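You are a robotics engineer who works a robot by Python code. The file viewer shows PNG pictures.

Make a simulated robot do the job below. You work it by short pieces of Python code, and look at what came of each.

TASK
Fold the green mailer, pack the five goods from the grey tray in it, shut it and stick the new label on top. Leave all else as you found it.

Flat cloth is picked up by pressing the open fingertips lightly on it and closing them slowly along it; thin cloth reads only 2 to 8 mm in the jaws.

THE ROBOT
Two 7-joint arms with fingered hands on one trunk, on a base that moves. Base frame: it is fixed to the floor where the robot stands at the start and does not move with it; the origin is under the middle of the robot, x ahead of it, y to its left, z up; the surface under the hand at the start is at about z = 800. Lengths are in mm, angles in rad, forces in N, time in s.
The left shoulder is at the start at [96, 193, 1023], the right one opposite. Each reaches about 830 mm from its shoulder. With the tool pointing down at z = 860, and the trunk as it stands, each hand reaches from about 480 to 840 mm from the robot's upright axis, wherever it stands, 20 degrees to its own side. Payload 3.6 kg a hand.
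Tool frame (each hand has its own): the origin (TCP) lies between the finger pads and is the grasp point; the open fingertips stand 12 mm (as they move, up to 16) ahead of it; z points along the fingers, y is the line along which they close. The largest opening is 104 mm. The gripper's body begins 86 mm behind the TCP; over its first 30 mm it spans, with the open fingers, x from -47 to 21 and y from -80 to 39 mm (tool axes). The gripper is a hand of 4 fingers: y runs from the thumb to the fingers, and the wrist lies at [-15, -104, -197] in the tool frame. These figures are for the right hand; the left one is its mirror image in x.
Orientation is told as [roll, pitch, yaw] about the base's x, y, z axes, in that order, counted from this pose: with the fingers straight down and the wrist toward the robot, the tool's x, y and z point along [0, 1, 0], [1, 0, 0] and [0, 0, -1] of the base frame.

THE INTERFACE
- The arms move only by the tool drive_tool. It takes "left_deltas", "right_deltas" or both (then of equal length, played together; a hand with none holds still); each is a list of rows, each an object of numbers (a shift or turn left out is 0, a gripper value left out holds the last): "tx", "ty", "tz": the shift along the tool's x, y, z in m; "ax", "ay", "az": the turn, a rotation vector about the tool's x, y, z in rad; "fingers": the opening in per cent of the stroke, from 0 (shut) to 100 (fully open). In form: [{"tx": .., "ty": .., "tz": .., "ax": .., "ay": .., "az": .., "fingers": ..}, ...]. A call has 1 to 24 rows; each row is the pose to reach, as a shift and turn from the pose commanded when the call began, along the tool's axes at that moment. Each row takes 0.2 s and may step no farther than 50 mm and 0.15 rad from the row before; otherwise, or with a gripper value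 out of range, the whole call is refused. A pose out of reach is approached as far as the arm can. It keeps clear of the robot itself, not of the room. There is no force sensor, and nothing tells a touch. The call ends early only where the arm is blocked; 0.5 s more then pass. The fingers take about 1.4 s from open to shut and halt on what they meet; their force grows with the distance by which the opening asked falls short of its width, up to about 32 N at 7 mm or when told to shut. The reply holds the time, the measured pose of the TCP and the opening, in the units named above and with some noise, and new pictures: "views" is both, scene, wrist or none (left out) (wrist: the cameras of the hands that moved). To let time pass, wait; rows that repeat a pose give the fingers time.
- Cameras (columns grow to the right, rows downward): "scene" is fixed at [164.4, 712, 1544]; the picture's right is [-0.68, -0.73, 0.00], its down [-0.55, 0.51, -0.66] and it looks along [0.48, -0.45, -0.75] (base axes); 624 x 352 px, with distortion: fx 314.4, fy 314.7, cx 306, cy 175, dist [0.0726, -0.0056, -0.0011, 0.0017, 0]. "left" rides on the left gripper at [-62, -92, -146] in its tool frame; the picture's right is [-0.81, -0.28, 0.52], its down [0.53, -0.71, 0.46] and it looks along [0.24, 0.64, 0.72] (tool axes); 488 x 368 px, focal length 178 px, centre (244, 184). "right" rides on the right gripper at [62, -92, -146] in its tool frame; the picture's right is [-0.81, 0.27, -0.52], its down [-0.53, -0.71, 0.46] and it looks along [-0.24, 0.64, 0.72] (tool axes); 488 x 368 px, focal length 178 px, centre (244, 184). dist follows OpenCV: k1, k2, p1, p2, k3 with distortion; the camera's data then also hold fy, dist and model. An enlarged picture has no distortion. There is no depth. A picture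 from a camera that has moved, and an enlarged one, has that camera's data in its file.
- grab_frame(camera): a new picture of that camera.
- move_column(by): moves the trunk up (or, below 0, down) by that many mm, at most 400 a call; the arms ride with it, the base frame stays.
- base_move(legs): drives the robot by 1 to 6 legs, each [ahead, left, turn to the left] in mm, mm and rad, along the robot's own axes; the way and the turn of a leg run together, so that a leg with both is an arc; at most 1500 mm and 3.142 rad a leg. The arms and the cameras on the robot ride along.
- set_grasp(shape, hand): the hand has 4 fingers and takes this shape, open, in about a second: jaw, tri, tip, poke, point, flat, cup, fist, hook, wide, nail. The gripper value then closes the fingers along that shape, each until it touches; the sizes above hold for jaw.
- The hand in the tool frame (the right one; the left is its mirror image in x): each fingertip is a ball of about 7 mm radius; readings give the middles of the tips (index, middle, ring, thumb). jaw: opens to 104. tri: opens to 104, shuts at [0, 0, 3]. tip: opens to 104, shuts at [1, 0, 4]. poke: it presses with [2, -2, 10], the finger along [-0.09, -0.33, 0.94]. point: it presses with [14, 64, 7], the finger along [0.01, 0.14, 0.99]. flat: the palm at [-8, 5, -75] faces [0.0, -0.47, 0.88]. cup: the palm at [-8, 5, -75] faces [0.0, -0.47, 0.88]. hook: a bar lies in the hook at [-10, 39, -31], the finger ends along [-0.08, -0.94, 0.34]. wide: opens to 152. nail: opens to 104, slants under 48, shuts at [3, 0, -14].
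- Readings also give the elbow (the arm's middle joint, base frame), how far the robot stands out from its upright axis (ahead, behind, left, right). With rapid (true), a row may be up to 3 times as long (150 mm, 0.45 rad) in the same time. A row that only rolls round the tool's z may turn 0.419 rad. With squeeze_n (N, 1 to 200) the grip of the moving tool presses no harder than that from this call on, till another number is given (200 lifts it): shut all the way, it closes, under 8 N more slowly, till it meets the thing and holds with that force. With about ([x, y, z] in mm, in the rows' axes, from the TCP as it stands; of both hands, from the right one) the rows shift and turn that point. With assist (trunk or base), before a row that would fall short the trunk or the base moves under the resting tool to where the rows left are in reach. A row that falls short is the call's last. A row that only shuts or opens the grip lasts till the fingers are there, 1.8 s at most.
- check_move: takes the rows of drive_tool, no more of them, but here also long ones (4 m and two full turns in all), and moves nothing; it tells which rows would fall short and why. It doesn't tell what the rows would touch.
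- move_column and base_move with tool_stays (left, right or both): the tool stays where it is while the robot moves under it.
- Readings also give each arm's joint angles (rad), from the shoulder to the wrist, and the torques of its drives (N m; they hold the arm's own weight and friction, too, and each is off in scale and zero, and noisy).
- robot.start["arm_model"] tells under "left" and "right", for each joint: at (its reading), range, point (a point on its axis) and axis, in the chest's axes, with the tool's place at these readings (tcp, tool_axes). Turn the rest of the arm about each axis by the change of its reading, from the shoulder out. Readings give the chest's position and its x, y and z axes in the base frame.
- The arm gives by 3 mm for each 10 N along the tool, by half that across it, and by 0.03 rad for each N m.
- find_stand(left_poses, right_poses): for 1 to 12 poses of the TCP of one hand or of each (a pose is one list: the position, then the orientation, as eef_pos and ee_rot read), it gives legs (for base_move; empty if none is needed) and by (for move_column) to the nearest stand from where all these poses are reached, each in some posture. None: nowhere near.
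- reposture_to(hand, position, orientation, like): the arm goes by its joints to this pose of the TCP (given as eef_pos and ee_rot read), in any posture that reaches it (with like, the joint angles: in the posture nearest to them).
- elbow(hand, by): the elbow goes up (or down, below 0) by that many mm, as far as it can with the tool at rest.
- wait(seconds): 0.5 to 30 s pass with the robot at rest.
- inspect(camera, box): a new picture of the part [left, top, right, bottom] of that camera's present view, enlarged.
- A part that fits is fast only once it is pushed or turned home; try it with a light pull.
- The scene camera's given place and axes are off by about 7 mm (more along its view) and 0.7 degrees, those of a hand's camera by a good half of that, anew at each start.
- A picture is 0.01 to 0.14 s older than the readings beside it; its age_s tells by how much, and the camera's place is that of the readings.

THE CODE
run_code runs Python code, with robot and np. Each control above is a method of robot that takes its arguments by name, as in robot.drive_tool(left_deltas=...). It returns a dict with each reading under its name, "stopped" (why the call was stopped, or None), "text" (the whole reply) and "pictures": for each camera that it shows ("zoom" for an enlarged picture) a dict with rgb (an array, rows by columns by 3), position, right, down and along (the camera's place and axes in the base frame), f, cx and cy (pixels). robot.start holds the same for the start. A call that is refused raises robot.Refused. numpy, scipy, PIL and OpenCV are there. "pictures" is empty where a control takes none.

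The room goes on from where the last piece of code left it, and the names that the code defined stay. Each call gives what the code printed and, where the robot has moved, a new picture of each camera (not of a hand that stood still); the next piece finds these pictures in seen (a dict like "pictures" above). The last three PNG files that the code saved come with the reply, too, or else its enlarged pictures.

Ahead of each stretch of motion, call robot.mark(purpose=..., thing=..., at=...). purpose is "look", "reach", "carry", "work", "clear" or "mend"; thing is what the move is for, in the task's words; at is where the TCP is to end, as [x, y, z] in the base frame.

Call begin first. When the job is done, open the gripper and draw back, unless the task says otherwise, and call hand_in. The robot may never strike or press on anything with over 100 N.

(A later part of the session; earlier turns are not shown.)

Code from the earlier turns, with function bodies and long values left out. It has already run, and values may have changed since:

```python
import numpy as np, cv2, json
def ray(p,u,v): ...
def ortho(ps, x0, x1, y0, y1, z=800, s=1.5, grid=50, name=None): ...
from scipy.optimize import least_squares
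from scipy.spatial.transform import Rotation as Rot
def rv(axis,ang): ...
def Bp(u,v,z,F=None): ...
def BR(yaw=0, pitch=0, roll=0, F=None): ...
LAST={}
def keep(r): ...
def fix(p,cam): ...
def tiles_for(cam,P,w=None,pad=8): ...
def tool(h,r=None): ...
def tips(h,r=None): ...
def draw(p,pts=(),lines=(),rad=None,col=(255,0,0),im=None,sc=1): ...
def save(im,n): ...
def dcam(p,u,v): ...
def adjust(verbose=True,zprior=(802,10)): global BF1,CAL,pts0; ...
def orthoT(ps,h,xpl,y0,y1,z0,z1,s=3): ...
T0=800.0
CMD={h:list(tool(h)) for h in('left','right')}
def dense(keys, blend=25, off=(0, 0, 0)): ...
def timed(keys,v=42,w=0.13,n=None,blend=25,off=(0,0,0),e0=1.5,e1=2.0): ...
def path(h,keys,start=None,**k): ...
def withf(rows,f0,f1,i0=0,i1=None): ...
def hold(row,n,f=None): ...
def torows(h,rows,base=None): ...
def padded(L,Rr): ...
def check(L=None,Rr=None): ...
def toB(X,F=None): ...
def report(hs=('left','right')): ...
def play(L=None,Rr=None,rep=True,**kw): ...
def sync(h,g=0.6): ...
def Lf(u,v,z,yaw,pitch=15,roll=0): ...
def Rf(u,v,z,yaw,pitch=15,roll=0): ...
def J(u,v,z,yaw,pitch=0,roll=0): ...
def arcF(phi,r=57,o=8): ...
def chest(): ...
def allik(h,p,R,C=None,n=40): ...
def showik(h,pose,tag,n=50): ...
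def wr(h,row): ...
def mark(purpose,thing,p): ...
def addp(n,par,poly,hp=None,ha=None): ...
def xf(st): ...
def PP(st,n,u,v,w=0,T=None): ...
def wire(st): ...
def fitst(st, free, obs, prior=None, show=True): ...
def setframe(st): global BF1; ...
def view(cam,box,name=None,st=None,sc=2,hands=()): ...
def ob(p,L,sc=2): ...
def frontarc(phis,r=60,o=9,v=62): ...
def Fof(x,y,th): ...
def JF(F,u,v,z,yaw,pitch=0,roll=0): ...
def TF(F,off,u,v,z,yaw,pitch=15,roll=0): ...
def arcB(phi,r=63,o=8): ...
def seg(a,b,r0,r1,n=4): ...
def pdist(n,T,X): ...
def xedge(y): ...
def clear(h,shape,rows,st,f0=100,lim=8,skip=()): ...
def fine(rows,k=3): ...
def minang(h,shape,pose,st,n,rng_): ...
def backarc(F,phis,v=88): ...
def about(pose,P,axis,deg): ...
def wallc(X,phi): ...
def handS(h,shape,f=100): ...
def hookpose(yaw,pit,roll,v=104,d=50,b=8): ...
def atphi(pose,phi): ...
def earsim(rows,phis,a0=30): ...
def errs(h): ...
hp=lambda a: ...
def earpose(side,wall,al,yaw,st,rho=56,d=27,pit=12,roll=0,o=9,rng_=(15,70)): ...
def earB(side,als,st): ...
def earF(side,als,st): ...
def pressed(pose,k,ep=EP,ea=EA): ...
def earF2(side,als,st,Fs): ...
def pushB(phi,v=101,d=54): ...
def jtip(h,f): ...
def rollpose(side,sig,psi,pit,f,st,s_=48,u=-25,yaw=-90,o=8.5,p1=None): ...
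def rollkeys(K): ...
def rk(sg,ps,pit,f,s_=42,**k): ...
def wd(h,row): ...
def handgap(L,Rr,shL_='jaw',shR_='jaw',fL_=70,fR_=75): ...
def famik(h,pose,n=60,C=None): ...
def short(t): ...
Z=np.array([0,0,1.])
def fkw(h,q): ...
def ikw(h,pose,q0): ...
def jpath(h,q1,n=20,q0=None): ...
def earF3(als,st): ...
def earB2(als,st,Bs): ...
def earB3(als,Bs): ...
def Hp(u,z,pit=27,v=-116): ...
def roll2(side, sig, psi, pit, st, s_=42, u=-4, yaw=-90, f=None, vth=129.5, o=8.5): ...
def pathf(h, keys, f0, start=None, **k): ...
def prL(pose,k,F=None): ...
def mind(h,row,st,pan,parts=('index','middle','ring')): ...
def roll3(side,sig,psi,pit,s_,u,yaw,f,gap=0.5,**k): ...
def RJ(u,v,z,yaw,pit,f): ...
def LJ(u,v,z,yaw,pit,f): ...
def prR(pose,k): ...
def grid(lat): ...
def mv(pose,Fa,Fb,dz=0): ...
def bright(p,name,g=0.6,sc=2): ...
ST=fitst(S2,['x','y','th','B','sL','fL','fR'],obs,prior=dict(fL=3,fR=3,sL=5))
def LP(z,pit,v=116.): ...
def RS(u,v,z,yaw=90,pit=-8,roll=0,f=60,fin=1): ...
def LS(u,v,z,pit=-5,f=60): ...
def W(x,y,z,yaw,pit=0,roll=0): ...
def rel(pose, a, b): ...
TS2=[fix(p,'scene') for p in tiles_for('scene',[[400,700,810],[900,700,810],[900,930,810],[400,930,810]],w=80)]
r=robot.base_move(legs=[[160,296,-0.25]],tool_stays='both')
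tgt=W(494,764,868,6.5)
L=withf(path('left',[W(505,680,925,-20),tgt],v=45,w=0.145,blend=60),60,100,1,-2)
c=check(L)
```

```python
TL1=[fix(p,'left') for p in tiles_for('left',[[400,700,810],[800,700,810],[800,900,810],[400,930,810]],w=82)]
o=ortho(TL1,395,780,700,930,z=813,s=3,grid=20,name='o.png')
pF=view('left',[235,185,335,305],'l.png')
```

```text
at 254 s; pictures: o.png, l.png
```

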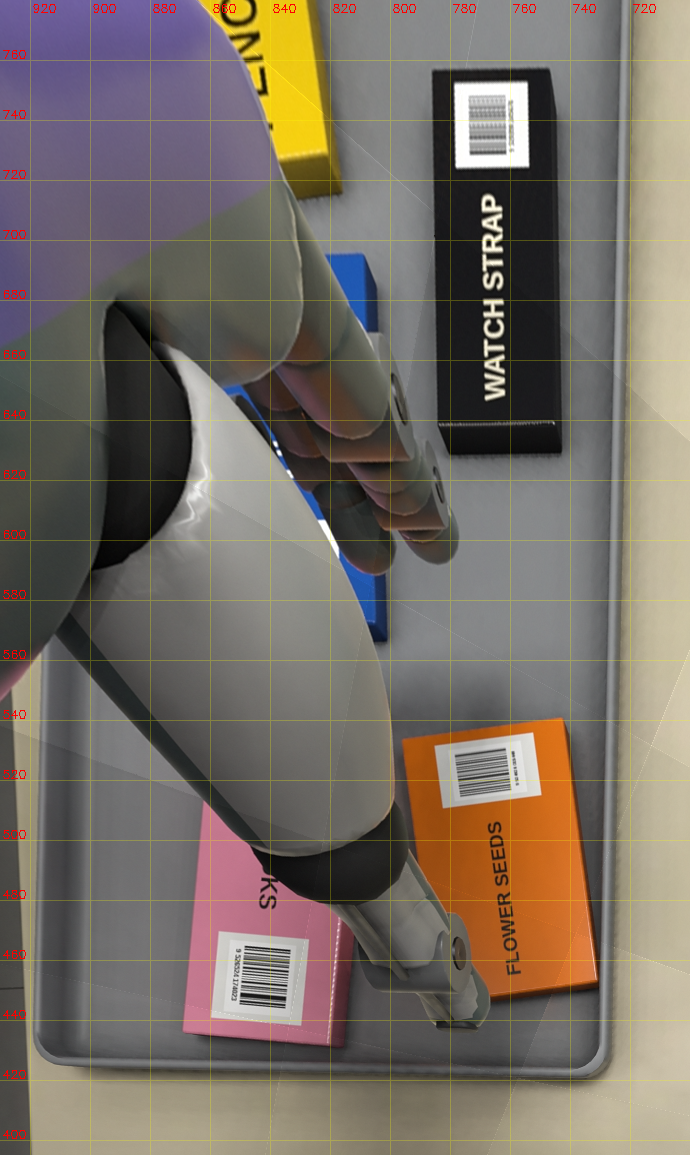

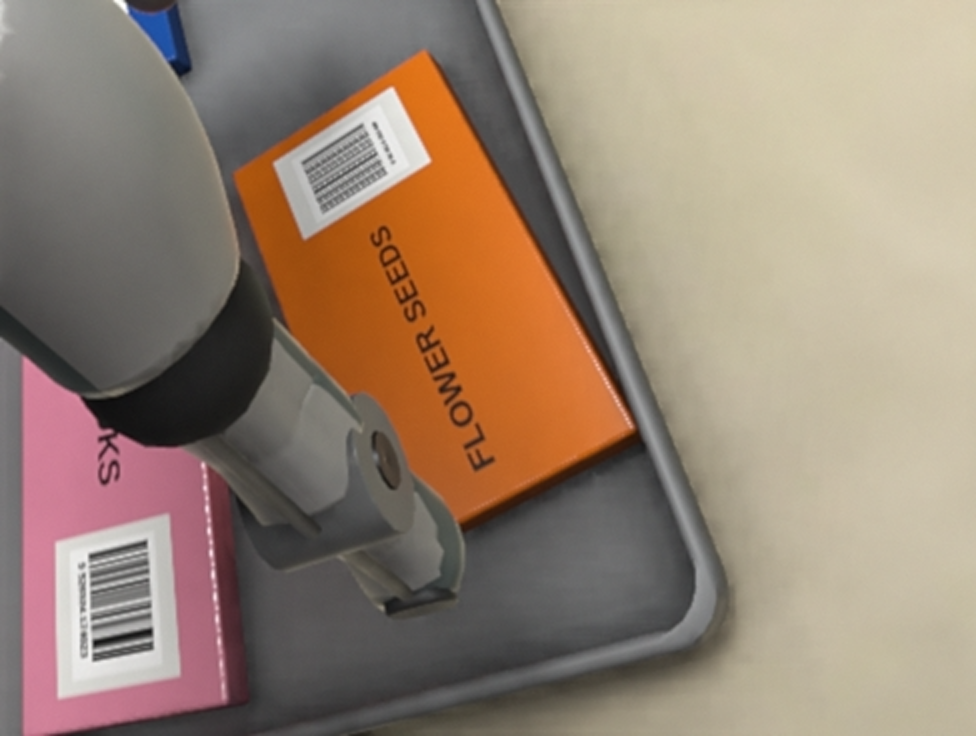

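```python
def gpose(cx,cy,yaw,z,dx=0,dy=0,pit=1.0):
    p,R=W(cx,cy,z,yaw,pit);R0_=W(0,0,0,yaw)[1];return p+R0_@[dx,dy,0],R
G1=gpose(494.3,764.2,7,813.8,dx=-5,dy=0.5)
L=path('left',[(G1[0]+Z*22,G1[1]),G1],v=22,blend=10)
c=check(L);assert 'short' not in c
mark('reach','flower seeds',G1[0]);play(L)
pF=view('left',[215,165,345,305],'l.png',hands=['left'])
```

```text
left tcpB [-39.1 429.6  14.7] err [0.8 1.4 0.9] [-0.002 -0.003 -0.   ] gap 98.0 tips [[-6.6, 58.2, 2.7], [10.8, 58.4, 4.3], [28.0, 60.3, 0.0], [0.2, -58.8, 1.6]]
   tipsB [[19.5, 430.1, 13.2], [17.7, 447.4, 11.5], [17.4, 464.7, 15.8], [-97.5, 422.8, 11.9]]
   q [-0.309, 0.686, -0.264, 2.143, -0.045, -0.951, 0.85] tau [1.9, 4.75, 3.46, 4.11, -0.34, 0.62, -0.09] elbowB [-395.  568.  272.]
t 255.5 chest [206.0, 513.7, 1305.6]
at 255 s; pictures: scene, left, l.png
```

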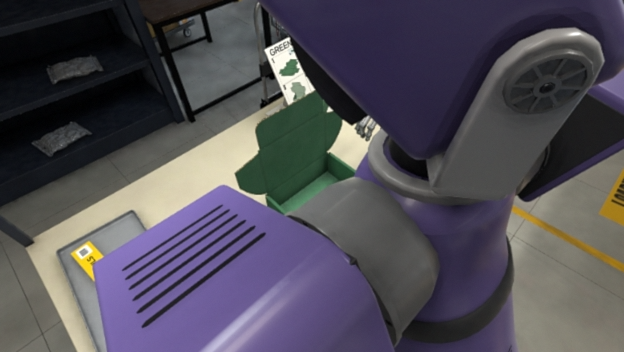

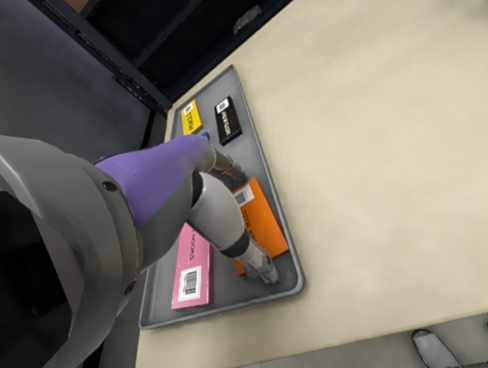

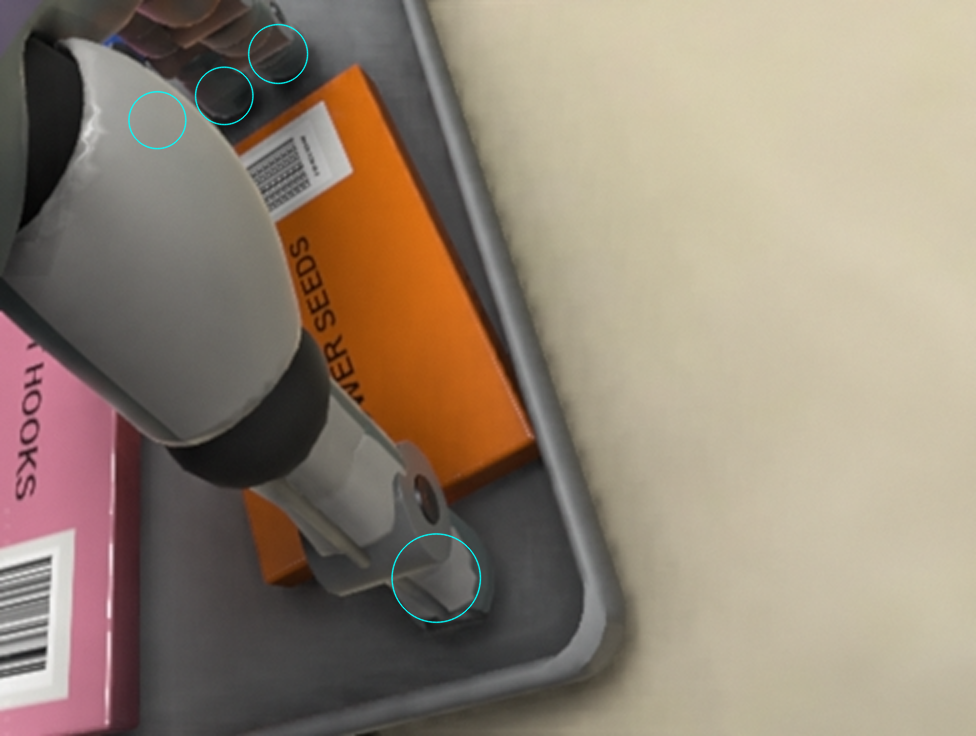

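```python
TL2=[fix(p,'left') for p in tiles_for('left',[[400,700,810],[800,700,810],[800,900,810],[400,930,810]],w=82)]
o=ortho(TL2,395,780,700,930,z=813,s=3,grid=20,name='o.png')
print(TL1[0]['position'],TL2[0]['position'],TS2[0]['position'],T0)
```

```text
[ 409.47157789  694.06459773 1018.90085291] [407.22313779 690.15227995 964.25024398] [ 164.45249245  707.93901935 1543.90155434] 800.0
at 255 s; pictures: o.png
```

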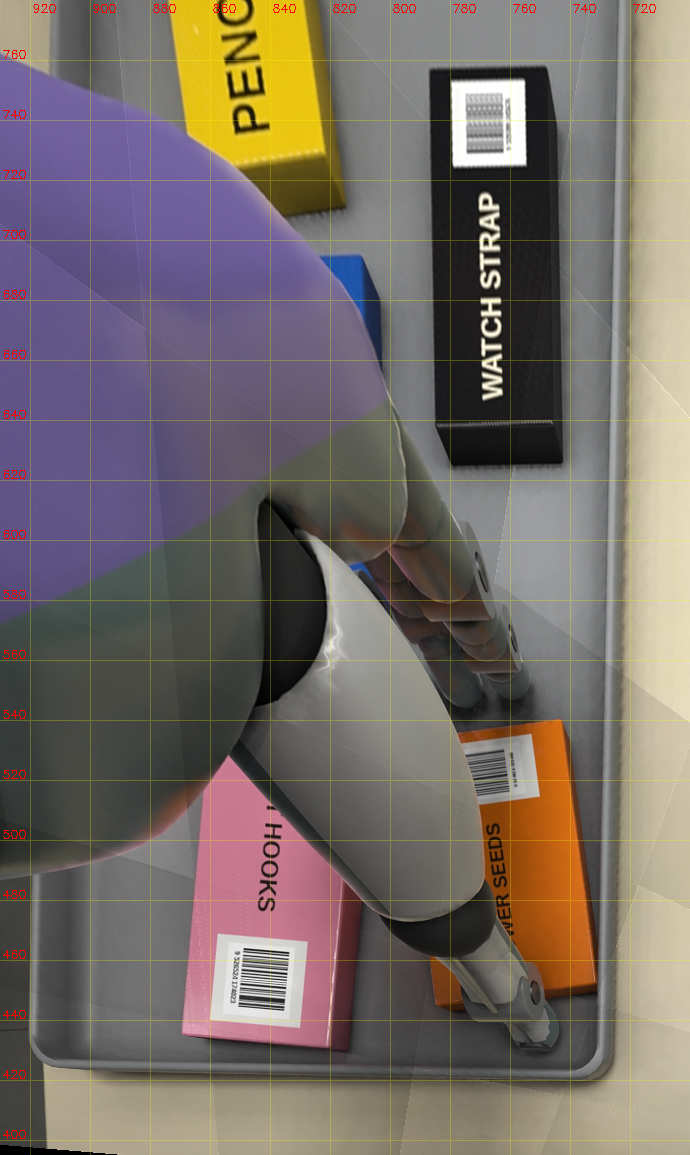

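```python
g=(G1[0]-Z*2.0,G1[1])
play([(g[0],g[1],None),(g[0],g[1],0)],squeeze_n=8)
pF=view('left',[215,165,345,305],'l.png',hands=['left'])
```

```text
left tcpB [-39.3 429.2  14.4] err [0.6 1.  2.6] [-0.003 -0.001 -0.002] gap 88.3 tips [[-5.6, 51.5, 4.9], [10.3, 52.0, 3.5], [28.1, 50.9, 0.4], [0.0, -53.1, 2.2]]
   tipsB [[12.6, 429.8, 10.4], [11.2, 445.6, 11.8], [7.9, 463.2, 14.8], [-92.0, 422.9, 11.2]]
   q [-0.307, 0.686, -0.264, 2.143, -0.044, -0.953, 0.848] tau [1.13, 5.14, 2.84, 2.21, -0.13, 0.36, -0.16] elbowB [-396.  567.  272.]
t 256.4 chest [205.7, 513.5, 1305.7]
at 256 s; pictures: scene, left, l.png
```

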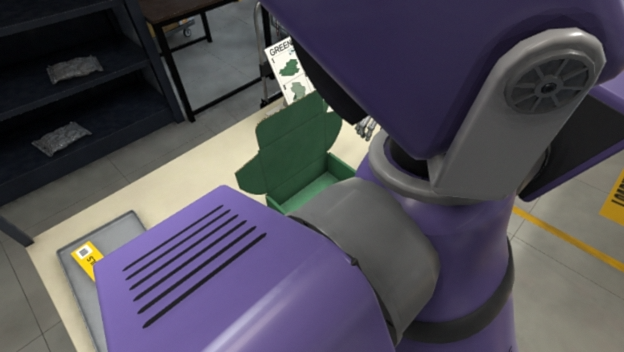

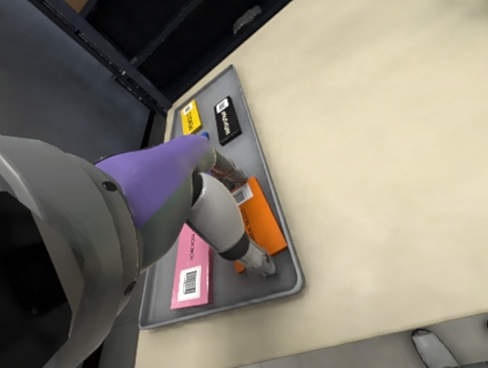

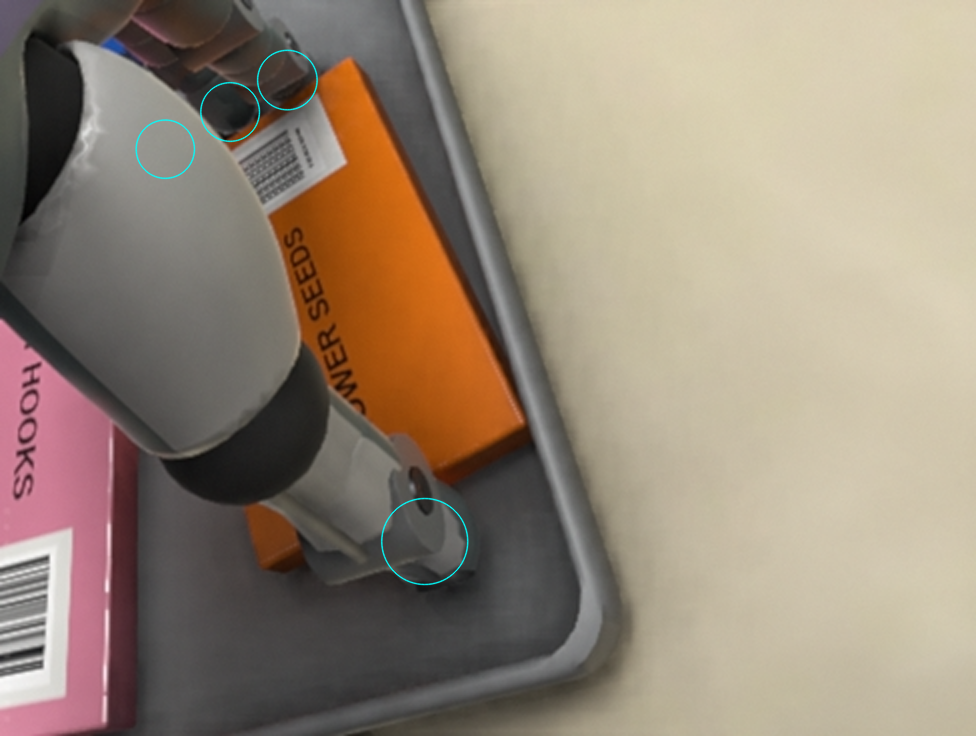

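```python
up=(G1[0]+Z*40+[0,2,0],G1[1])
L=path('left',[up],v=14,e0=2.5)
mark('carry','flower seeds',up[0]);play(L)
pF=view('left',[215,165,345,305],'l.png',hands=['left'])
```

```text
left tcpB [-40.1 431.1  54.2] err [-0.2  0.9  0.4] [-0.002 -0.003 -0.   ] gap 87.9 tips [[-5.6, 51.5, 4.9], [10.5, 49.8, 4.4], [28.1, 45.2, -0.3], [0.6, -49.9, 3.1]]
   tipsB [[11.8, 431.8, 50.3], [8.2, 447.6, 50.8], [1.4, 464.5, 55.3], [-89.6, 425.7, 50.1]]
   q [-0.328, 0.738, -0.209, 2.279, 0.019, -1.058, 0.843] tau [2.28, 5.33, 3.87, 3.52, -0.16, 0.58, -0.09] elbowB [-398.  581.  284.]
t 257.9 chest [206.0, 513.7, 1305.6]
at 258 s; pictures: scene, left, l.png
```

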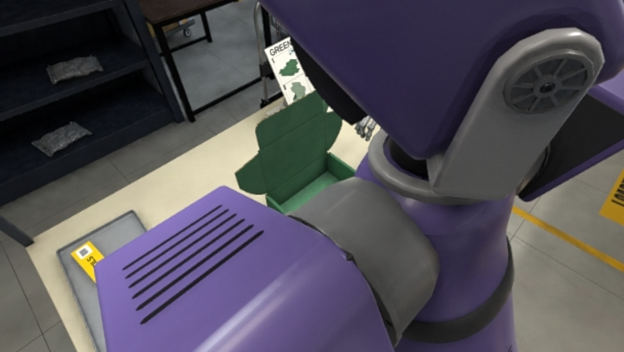

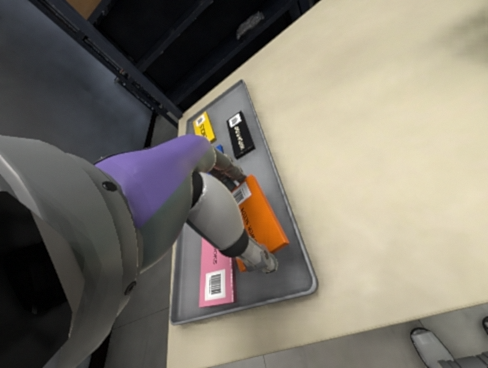

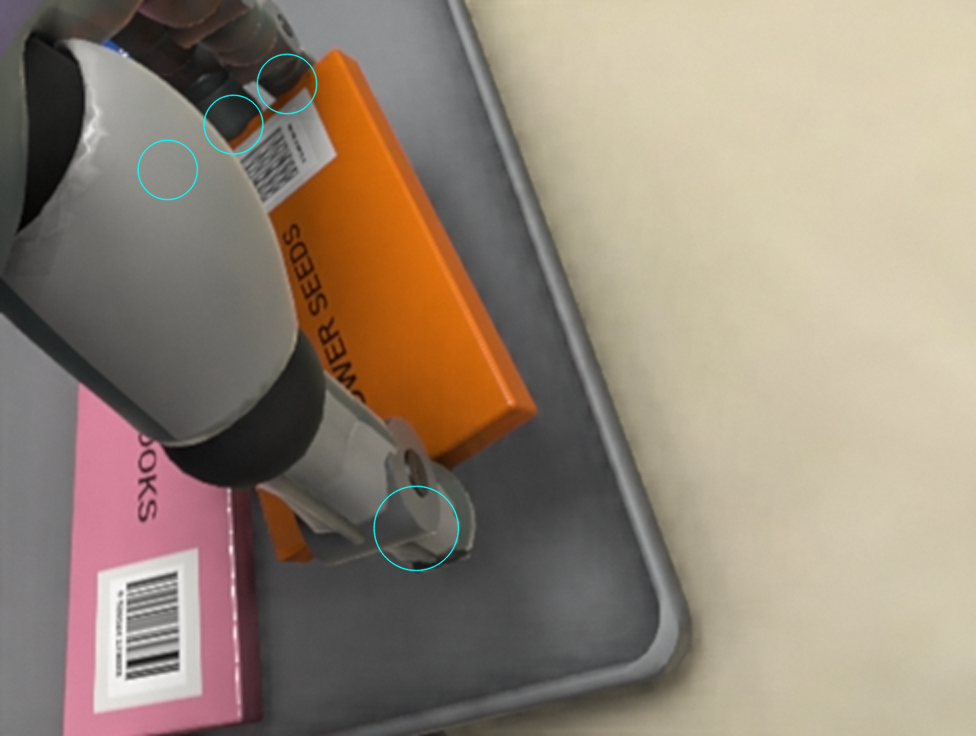

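```python
def boxc(d): return np.array([[sx*d[0]/2,sy*d[1]/2,sz*d[2]/2] for sx in(-1,1) for sy in(-1,1) for sz in(-1,1)])
def boxl(c,R,d):
    C=c+boxc(d)@R.T;E=[(0,1),(2,3),(4,5),(6,7),(0,2),(1,3),(4,6),(5,7),(0,4),(1,5),(2,6),(3,7)]
    return [[C[a],C[b]] for a,b in E]
def fitpack(obs,c0,R0_,d,pw=0.02):
    # obs: (picture,col,row,(sx,sy,sz)) at 2x
    def res(x):
        R=Rot.from_rotvec(x[3:]).as_matrix()@R0_;out=[]
        for p,c,r,s in obs:
            X=c0+x[:3]+R@(np.array(s)*np.array(d)/2);out+=list(np.cross(X-p['position'],ray(p,c/2,r/2)))
        return np.r_[out,x[:3]*pw,x[3:]*pw*20]
    s=least_squares(res,np.zeros(6));print('res',np.linalg.norm(s.fun[:3*len(obs)].reshape(-1,3),axis=1).round(1))
    return c0+s.x[:3],Rot.from_rotvec(s.x[3:]).as_matrix()@R0_
dF=(90,55,7)
c,Rp=fitpack([(pF,333,50,(1,-1,1)),(pF,356,61,(1,-1,-1)),(pF,520,404,(-1,-1,1)),(pF,537,411,(-1,-1,-1)),(pF,277,559,(-1,1,1))],np.array([495,765,847.]),rv([0,0,1],np.radians(7)),dF)
p,R=tool('left');print(c.round(1),(R.T@(c-p)).round(1),np.degrees(Rot.from_matrix(Rp).as_euler('xyz')).round(1))
print(((tips('left')-c)@Rp).round(1))
save(draw(pF,lines=boxl(c,Rp,dF),im=pF['im'].copy(),sc=2,col=(0,255,0)),'l.png')
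```

```text
res [0.7 0.6 0.2 0.1 0.2]
[498.3 767.  845.5] [4.4 3.5 8.8] [-6.5 -0.8  9.4]
[[ 47.5 -12.5   2.8]
 [ 46.5   3.6   5.1]
 [ 42.6  20.7  11.7]
 [-53.5  -2.1   5.1]]
at 258 s; pictures: l.png
```

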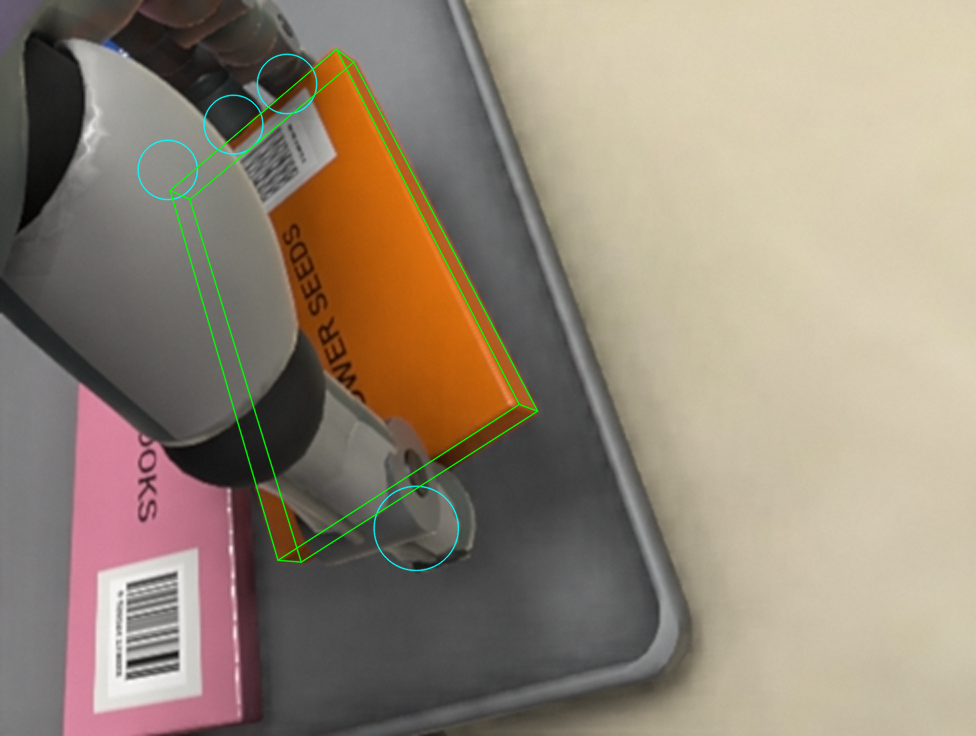

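```python
keep(robot.wait(seconds=1.5));report(['left'])
pF2=view('left',[215,165,345,305],None,hands=['left'])
save(draw(pF2,lines=boxl(c,Rp,dF),im=pF2['im'].copy(),sc=2,col=(0,255,0)),'l.png')
```

```text
left tcpB [-40.  431.4  54. ] err [-0.1  1.2  0.2] [-0.002 -0.003 -0.   ] gap 87.9 tips [[-5.6, 51.5, 4.9], [10.5, 49.8, 4.4], [28.1, 45.2, -0.3], [0.6, -49.9, 3.1]]
   tipsB [[11.9, 432.1, 50.1], [8.3, 447.9, 50.6], [1.5, 464.8, 55.1], [-89.5, 426.0, 49.9]]
   q [-0.328, 0.738, -0.209, 2.278, 0.019, -1.058, 0.843] tau [1.61, 4.7, 3.62, 4.03, -0.31, 0.6, -0.1] elbowB [-398.  581.  284.]
t 259.4 chest [206.0, 513.7, 1305.6]
at 259 s; pictures: scene, l.png
```

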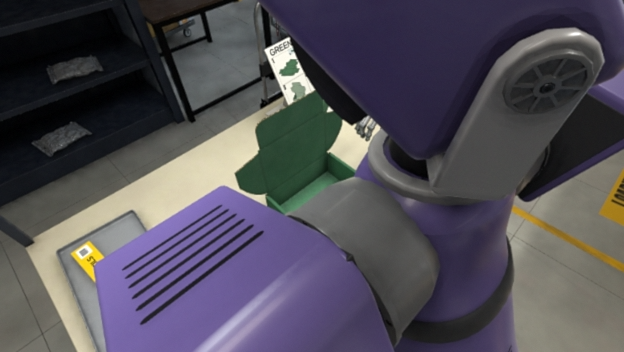

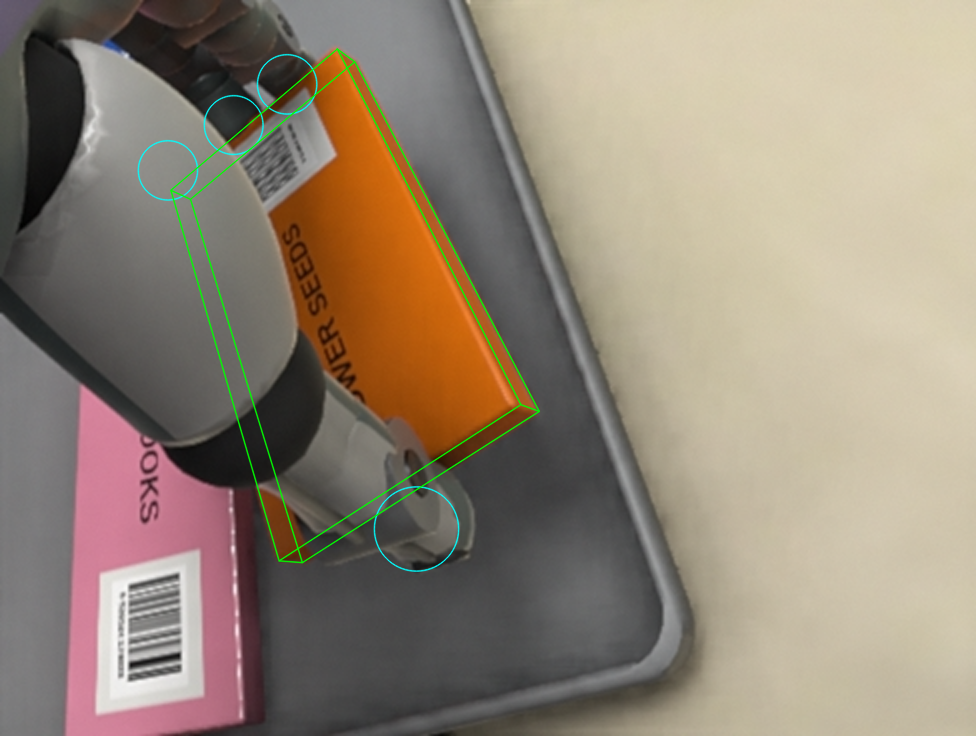

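```python
def JW(u,v,z,yaw,pit=1.0): return Bp(u,v,z),BR(yaw,pit)
ab=JW(-3,-48,100,-2)
L=path('left',[W(500,700,915,5,1),JW(-14,130,122,0),JW(-10,-30,122,-2),ab],v=38,blend=40,e0=3,e1=3)
L2=path('left',[JW(-2.5,-48,15.5,-2)],start=ab,v=22)
print(len(L),[wd('left',r) for r in L[::3]],clear('left','jaw',L,ST,87,lim=20));print(clear('left','jaw',L2,ST,94,lim=14))
print(handgap(L,hold((CMD['right'][0],CMD['right'][1],None),len(L))) if 0 else '')
c_=check(L+L2);print(c_);assert 'short' not in c_
```

```text
17 [300, 256, 280, 339, 417, 490] thumb-F:18.1@16
thumb-F:8.9@1 index-base:3.3@5 index-table:6.4@5 middle-base:3.3@5 middle-table:6.4@5 ring-base:6.8@5 thumb-base:1.8@5 thumb-table:4.9@5 ring-table:9.9@5

every row is in reach
at 259 s; pictures: scene
```

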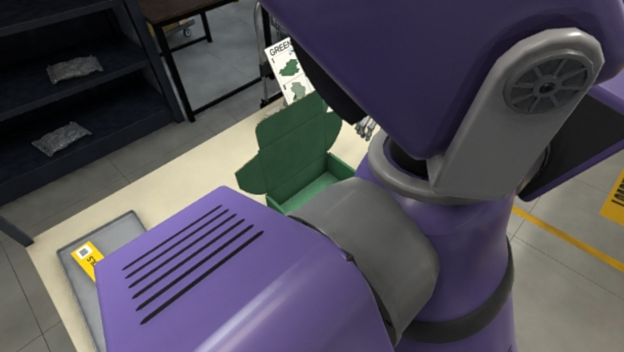

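```python
L=path('left',[W(520,690,912,5,1),JW(-14,130,122,0),JW(-10,-30,122,-2),ab],v=38,blend=40,e0=3,e1=3)
print([wd('left',r) for r in L[::2]]);assert 'short' not in check(L)
mark('carry','flower seeds',Bp(-2.5,-48,15.5));play(L)
pL=view('left',[150,100,370,320],'l.png',ST,hands=['left'])
pR=view('right',[160,60,320,220],'r.png',ST,hands=['left'])
```

```text
[301, 281, 271, 288, 320, 364, 417, 473, 496]
left tcpB [ -2.9 -46.8 102.8] err [0.1 1.2 2.8] [-0.004  0.005  0.001] gap 87.8 tips [[-5.6, 51.5, 4.9], [10.5, 49.8, 4.4], [27.3, 44.4, 0.4], [0.6, -49.9, 3.1]]
   tipsB [[48.4, -54.2, 98.6], [47.3, -38.0, 99.0], [42.4, -21.1, 102.9], [-52.7, -44.5, 99.0]]
   q [0.754, -0.293, -1.396, 1.412, -0.122, -1.665, 1.365] tau [8.12, -10.71, 3.75, 3.47, -0.54, 0.38, -0.14] elbowB [-142.  258.  266.]
t 263.4 chest [206.0, 513.6, 1305.6]
at 263 s; pictures: scene, left, l.png, r.png
```

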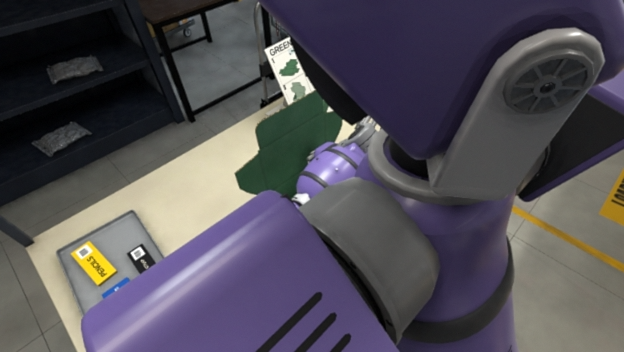

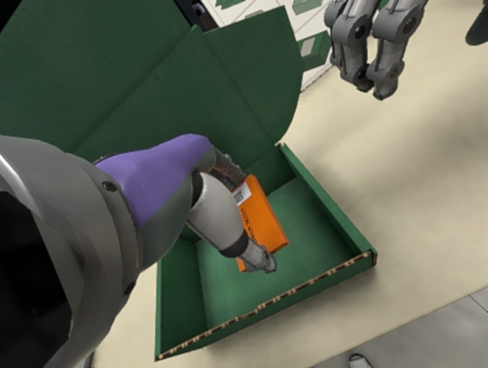

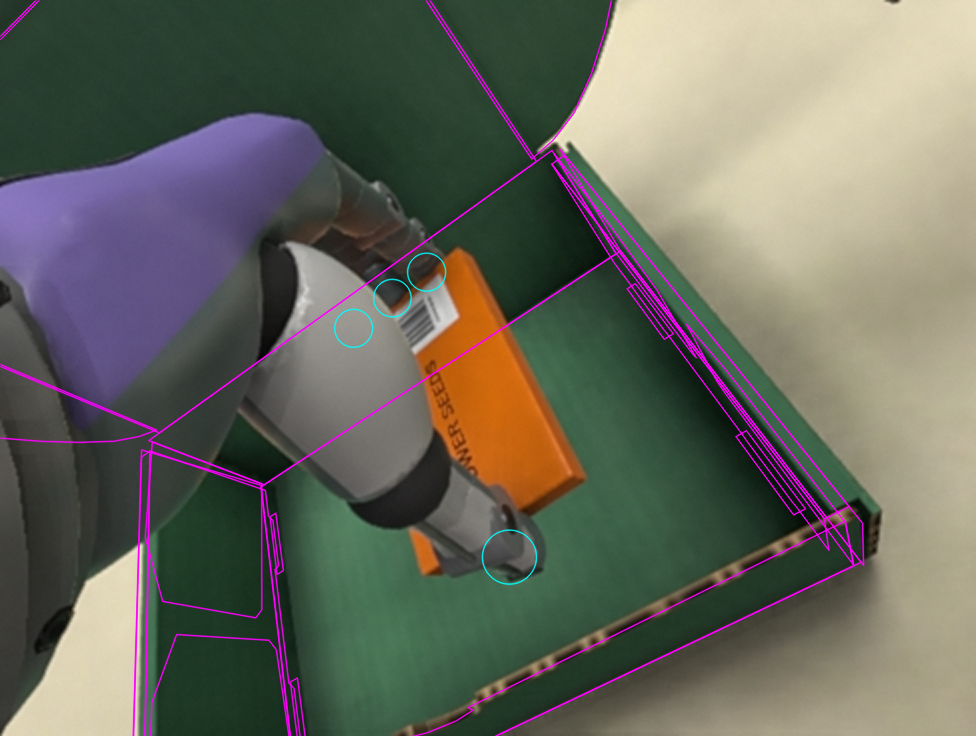

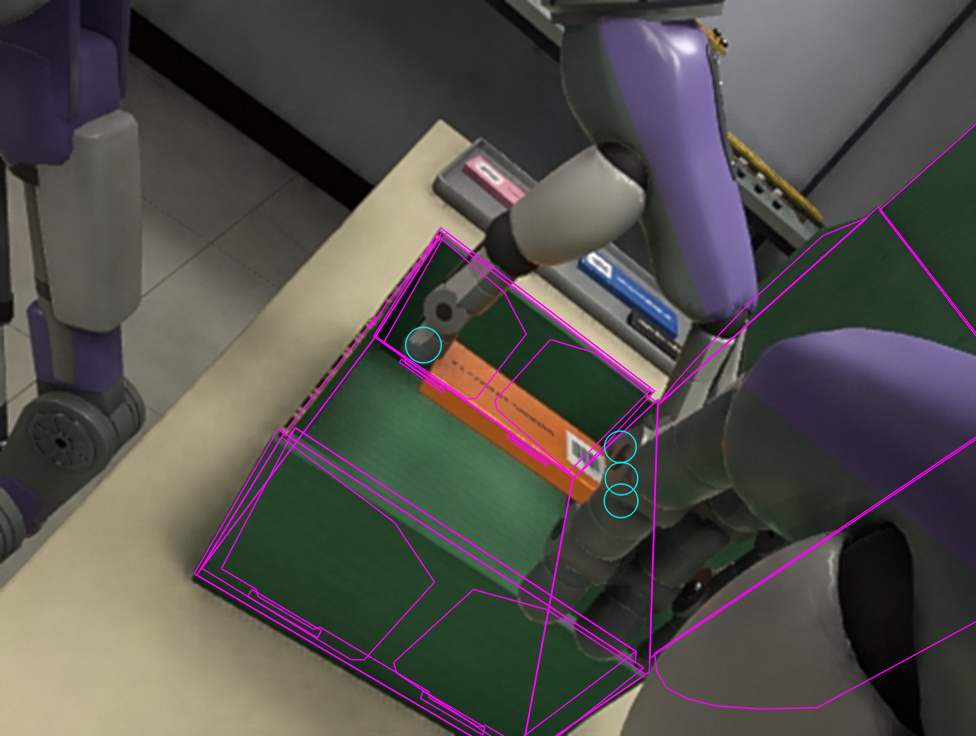

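```python
ST['y']-=3;setframe(ST)
pl=JW(-2.5,-46,15.0,-2)
L=path('left',[JW(-2.5,-46,60,-2),pl],v=24,e1=2.5)
assert 'short' not in check(L)
play(L)
pL=view('left',[150,100,370,320],'l.png',ST,hands=['left'])
```

```text
left tcpB [ -1.1 -44.5  17.5] err [1.4 1.5 2.5] [ 0.002 -0.005 -0.   ] gap 87.6 tips [[-5.6, 51.5, 4.9], [10.5, 49.8, 4.4], [27.3, 44.4, 0.4], [0.6, -49.9, 3.1]]
   tipsB [[50.2, -51.9, 13.7], [49.1, -35.8, 14.2], [44.2, -18.8, 18.1], [-50.9, -42.1, 13.3]]
   q [0.766, -0.307, -1.56, 1.141, -0.075, -1.429, 1.545] tau [7.69, -10.28, 2.85, 2.44, -0.49, 0.14, -0.03] elbowB [-146.  256.  263.]
t 264.9 chest [205.9, 513.7, 1305.6]
at 265 s; pictures: scene, left, l.png
```

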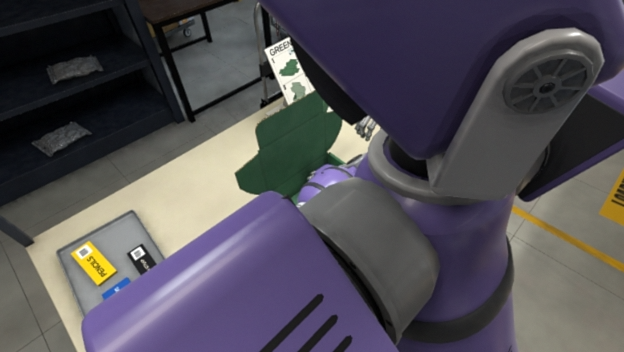

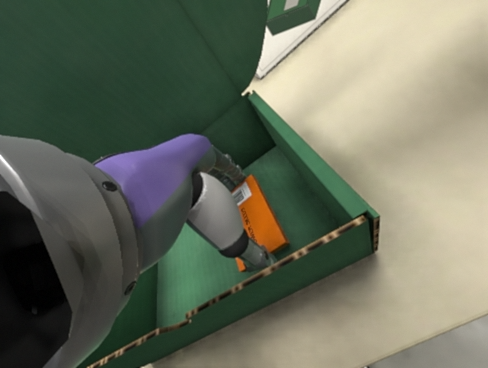

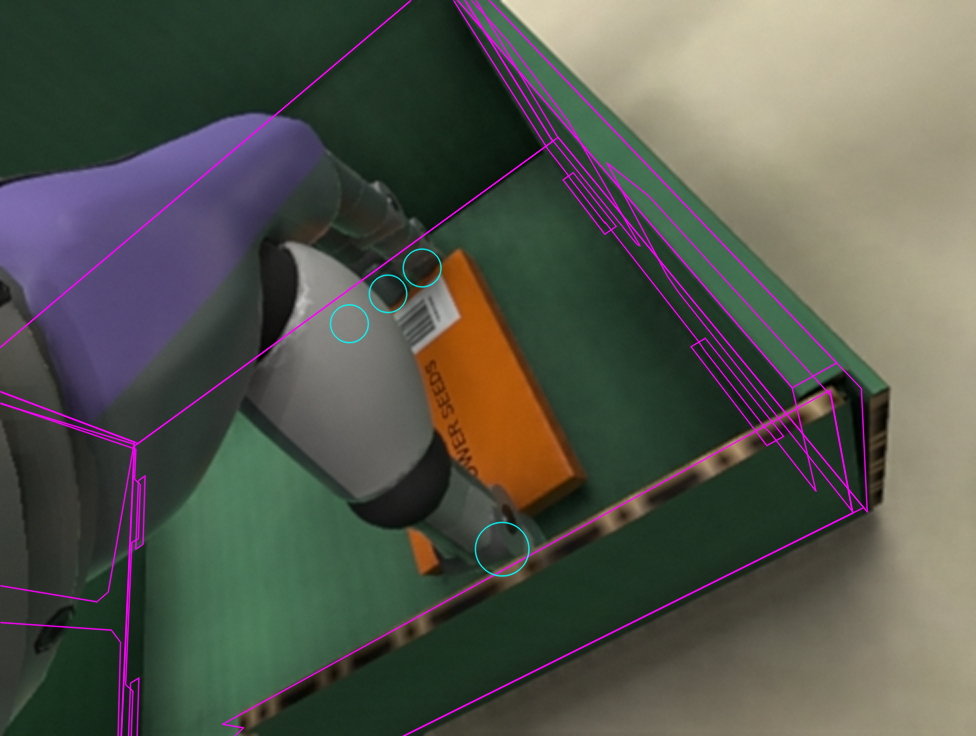

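```python
p1=(pl[0]-Z*0.8,pl[1])
mark('clear','flower seeds',Bp(-3,-46,110))
play([(p1[0],p1[1],None),(p1[0],p1[1],94)],rep=False)
print(LAST['left_fingertips'],LAST['left_finger_gap'])
GC=gpose(494.8,839.6,-95,814.0,dx=-2,pit=1.5)
hov=(GC[0]+Z*55,GC[1])
La=path('left',[JW(-3,-46,70,-2),JW(-5,-40,112,-3),JW(-16,110,125,-25),W(500,760,905,-85,1),hov],v=42,w=0.14,blend=30,e0=2)
La=withf(La,94,94)
print(len(La),[wd('left',r) for r in La[::2]],clear('left','jaw',La,ST,94,lim=12,skip=('base',)))
c_=check(La);print(c_)
pL=view('left',[150,100,370,320],'l.png',None,hands=['left'])
```

```text
[[-6.4, 54.2, 4.4], [11.8, 55.9, 4.1], [28.4, 56.0, 1.6], [-0.5, -55.5, 2.8]] 96.1
18 [533, 493, 410, 341, 303, 302, 334, 384, 438] thumb-F:9@1
every row is in reach
at 266 s; pictures: scene, left, l.png
```

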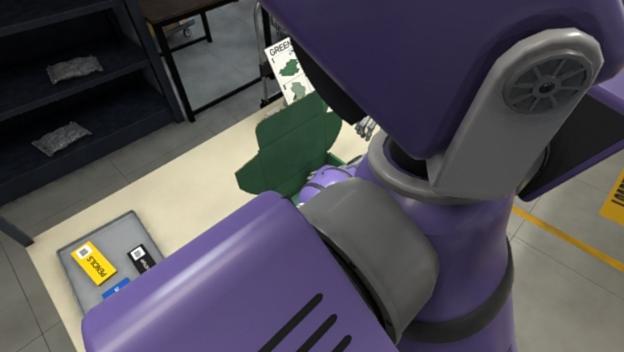

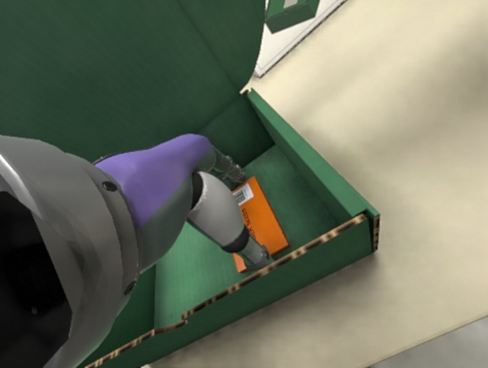

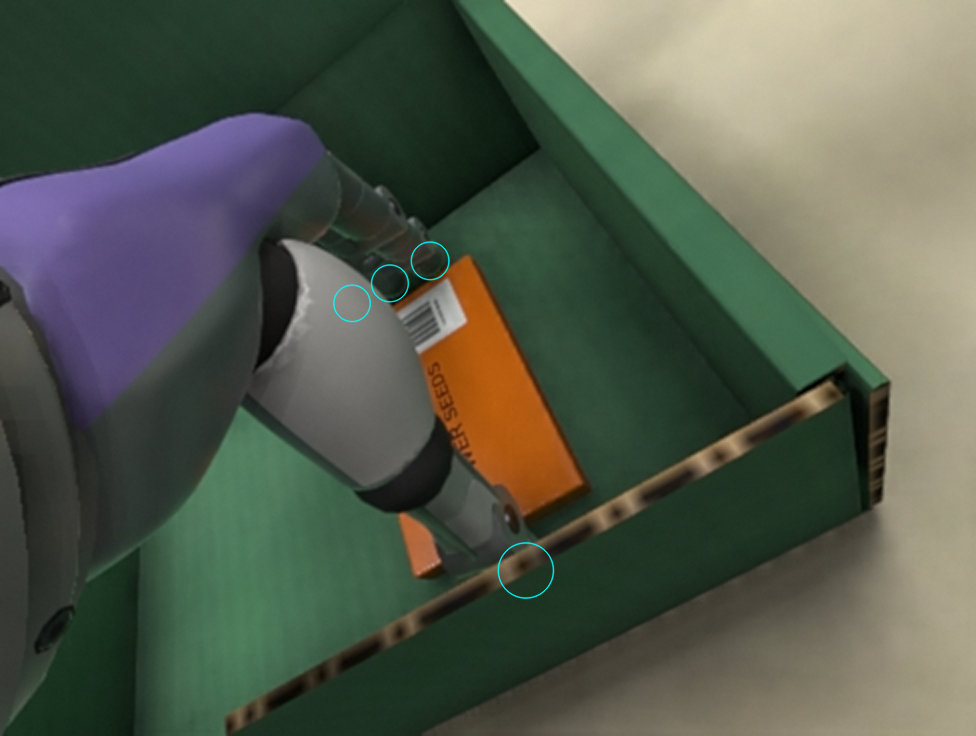

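```python
mark('reach','crochet hooks',GC[0]);play(La,rep=False)
keep(robot.set_grasp(shape='tri',hand='left'));report(['left'])
TL3=[fix(p,'left') for p in tiles_for('left',[[410,720,810],[700,720,810],[700,920,810],[410,920,810]],w=82)]
o=ortho(TL3,395,720,700,930,z=812,s=3,grid=20,name='o.png')
pR=view('right',[160,60,320,220],'r.png',ST)
```

```text
left tcpB [-41.2 512.5  70.6] err [1.2 0.8 1.6] [-0.002  0.     0.003] gap 96.2 tips [[-7.9, 54.7, 4.2], [9.1, 58.9, 4.3], [25.2, -6.4, -53.0], [0.3, -59.5, 1.7]]
   tipsB [[-53.7, 458.6, 67.9], [-37.2, 453.0, 68.0], [-15.4, 518.2, 123.4], [-35.8, 571.7, 67.2]]
   q [1.316, 1.354, -1.881, 1.662, 2.278, -0.859, -1.873] tau [7.34, 4.68, 5.48, -0.59, 0.55, -0.12, -0.06] elbowB [-226.  678.  458.]
t 271.5 chest [205.6, 513.7, 1306.0]
at 272 s; pictures: scene, left, o.png, r.png
```

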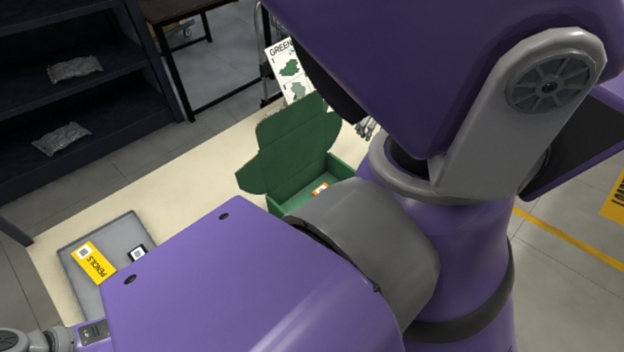

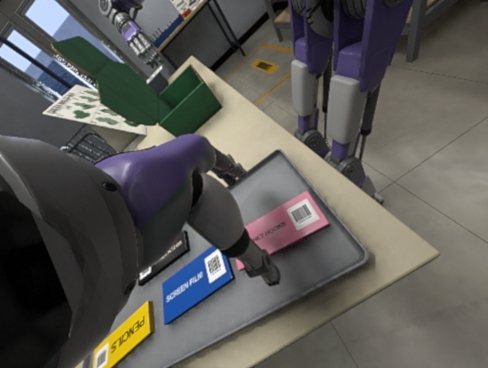

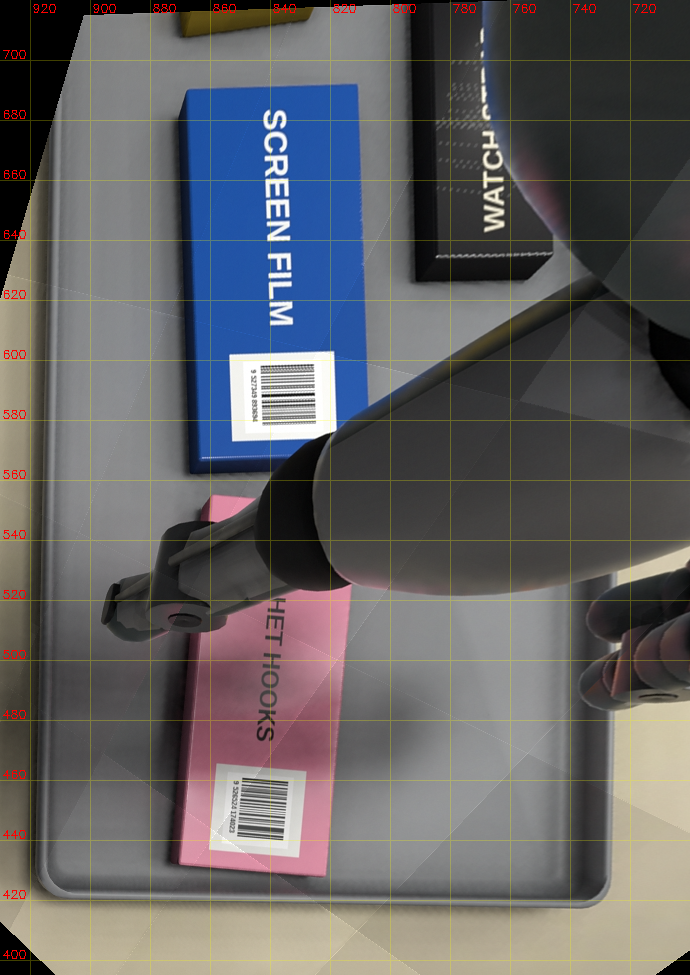

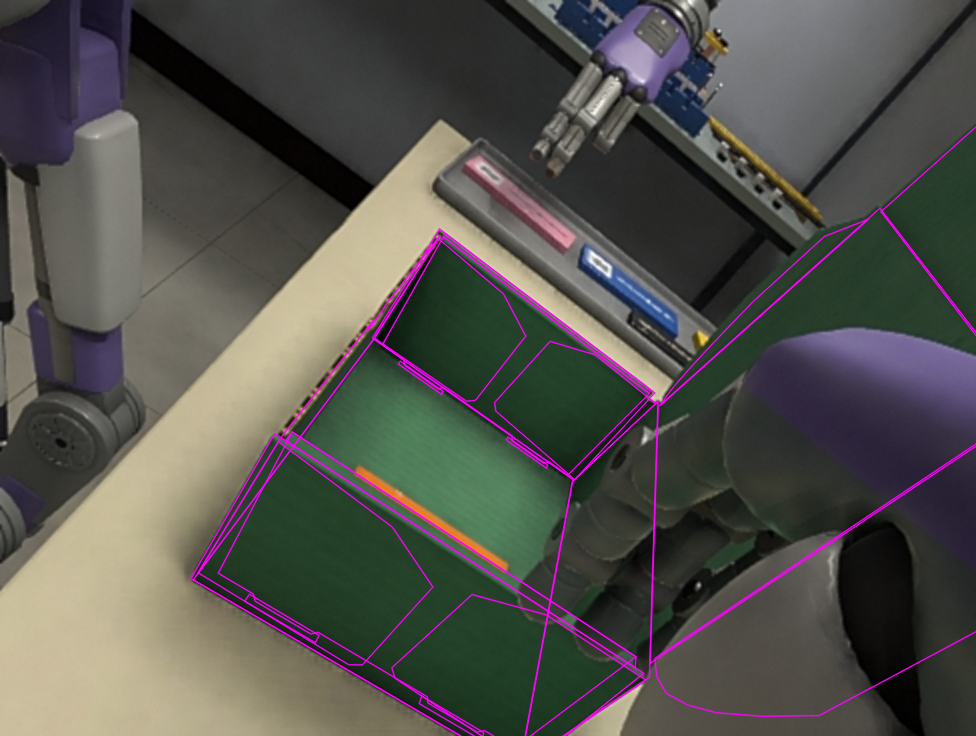

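```python
GC=gpose(493,840,-95,812.3,dx=0,pit=1.2)
L=withf(path('left',[(GC[0]+Z*20,GC[1]),GC],v=20,blend=8,e1=2.5),100,64,0,3)
assert 'short' not in check(L)
play(L+[(GC[0],GC[1],0)],squeeze_n=8)
up=(GC[0]+Z*42+[2,0,0],GC[1])
mark('carry','crochet hooks',Bp(3,42,15));play(path('left',[up],v=16,e0=2.5))
pF=view('left',[200,150,360,310],'l.png',hands=['left'])
```

```text
left tcpB [-40.3 514.3  16.9] err [1.9 2.4 4.6] [ 0.009 -0.007  0.004] gap 49.5 tips [[-8.1, 31.7, 3.8], [8.7, 29.8, 3.4], [25.4, -6.8, -63.0], [0.7, -32.2, 2.7]]
   tipsB [[-51.0, 483.4, 13.4], [-34.1, 483.9, 13.9], [-14.7, 519.7, 80.0], [-36.9, 546.3, 13.9]]
   q [1.176, 1.237, -1.864, 1.508, 2.347, -0.784, -1.997] tau [5.18, 2.86, 3.44, -0.16, 0.42, -0.03, -0.24] elbowB [-204.  663.  425.]
t 274.0 chest [205.6, 514.6, 1305.6]
left tcpB [-40.2 513.3  55.4] err [-0.   1.4  1.1] [ 0.    -0.006  0.003] gap 44.6 tips [[-9.2, 30.3, 3.8], [8.4, 29.4, 3.2], [24.8, -4.4, -66.1], [-1.3, -31.3, 3.4]]
   tipsB [[-51.9, 483.9, 52.2], [-34.3, 483.3, 52.8], [-15.4, 517.0, 121.5], [-38.8, 544.6, 51.4]]
   q [1.244, 1.323, -1.834, 1.616, 2.281, -0.843, -1.899] tau [8.14, 4.86, 5.31, -0.11, 0.59, -0.23, -0.06] elbowB [-221.  675.  449.]
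t 275.4 chest [206.0, 514.8, 1305.6]
at 275 s; pictures: scene, left, l.png
```

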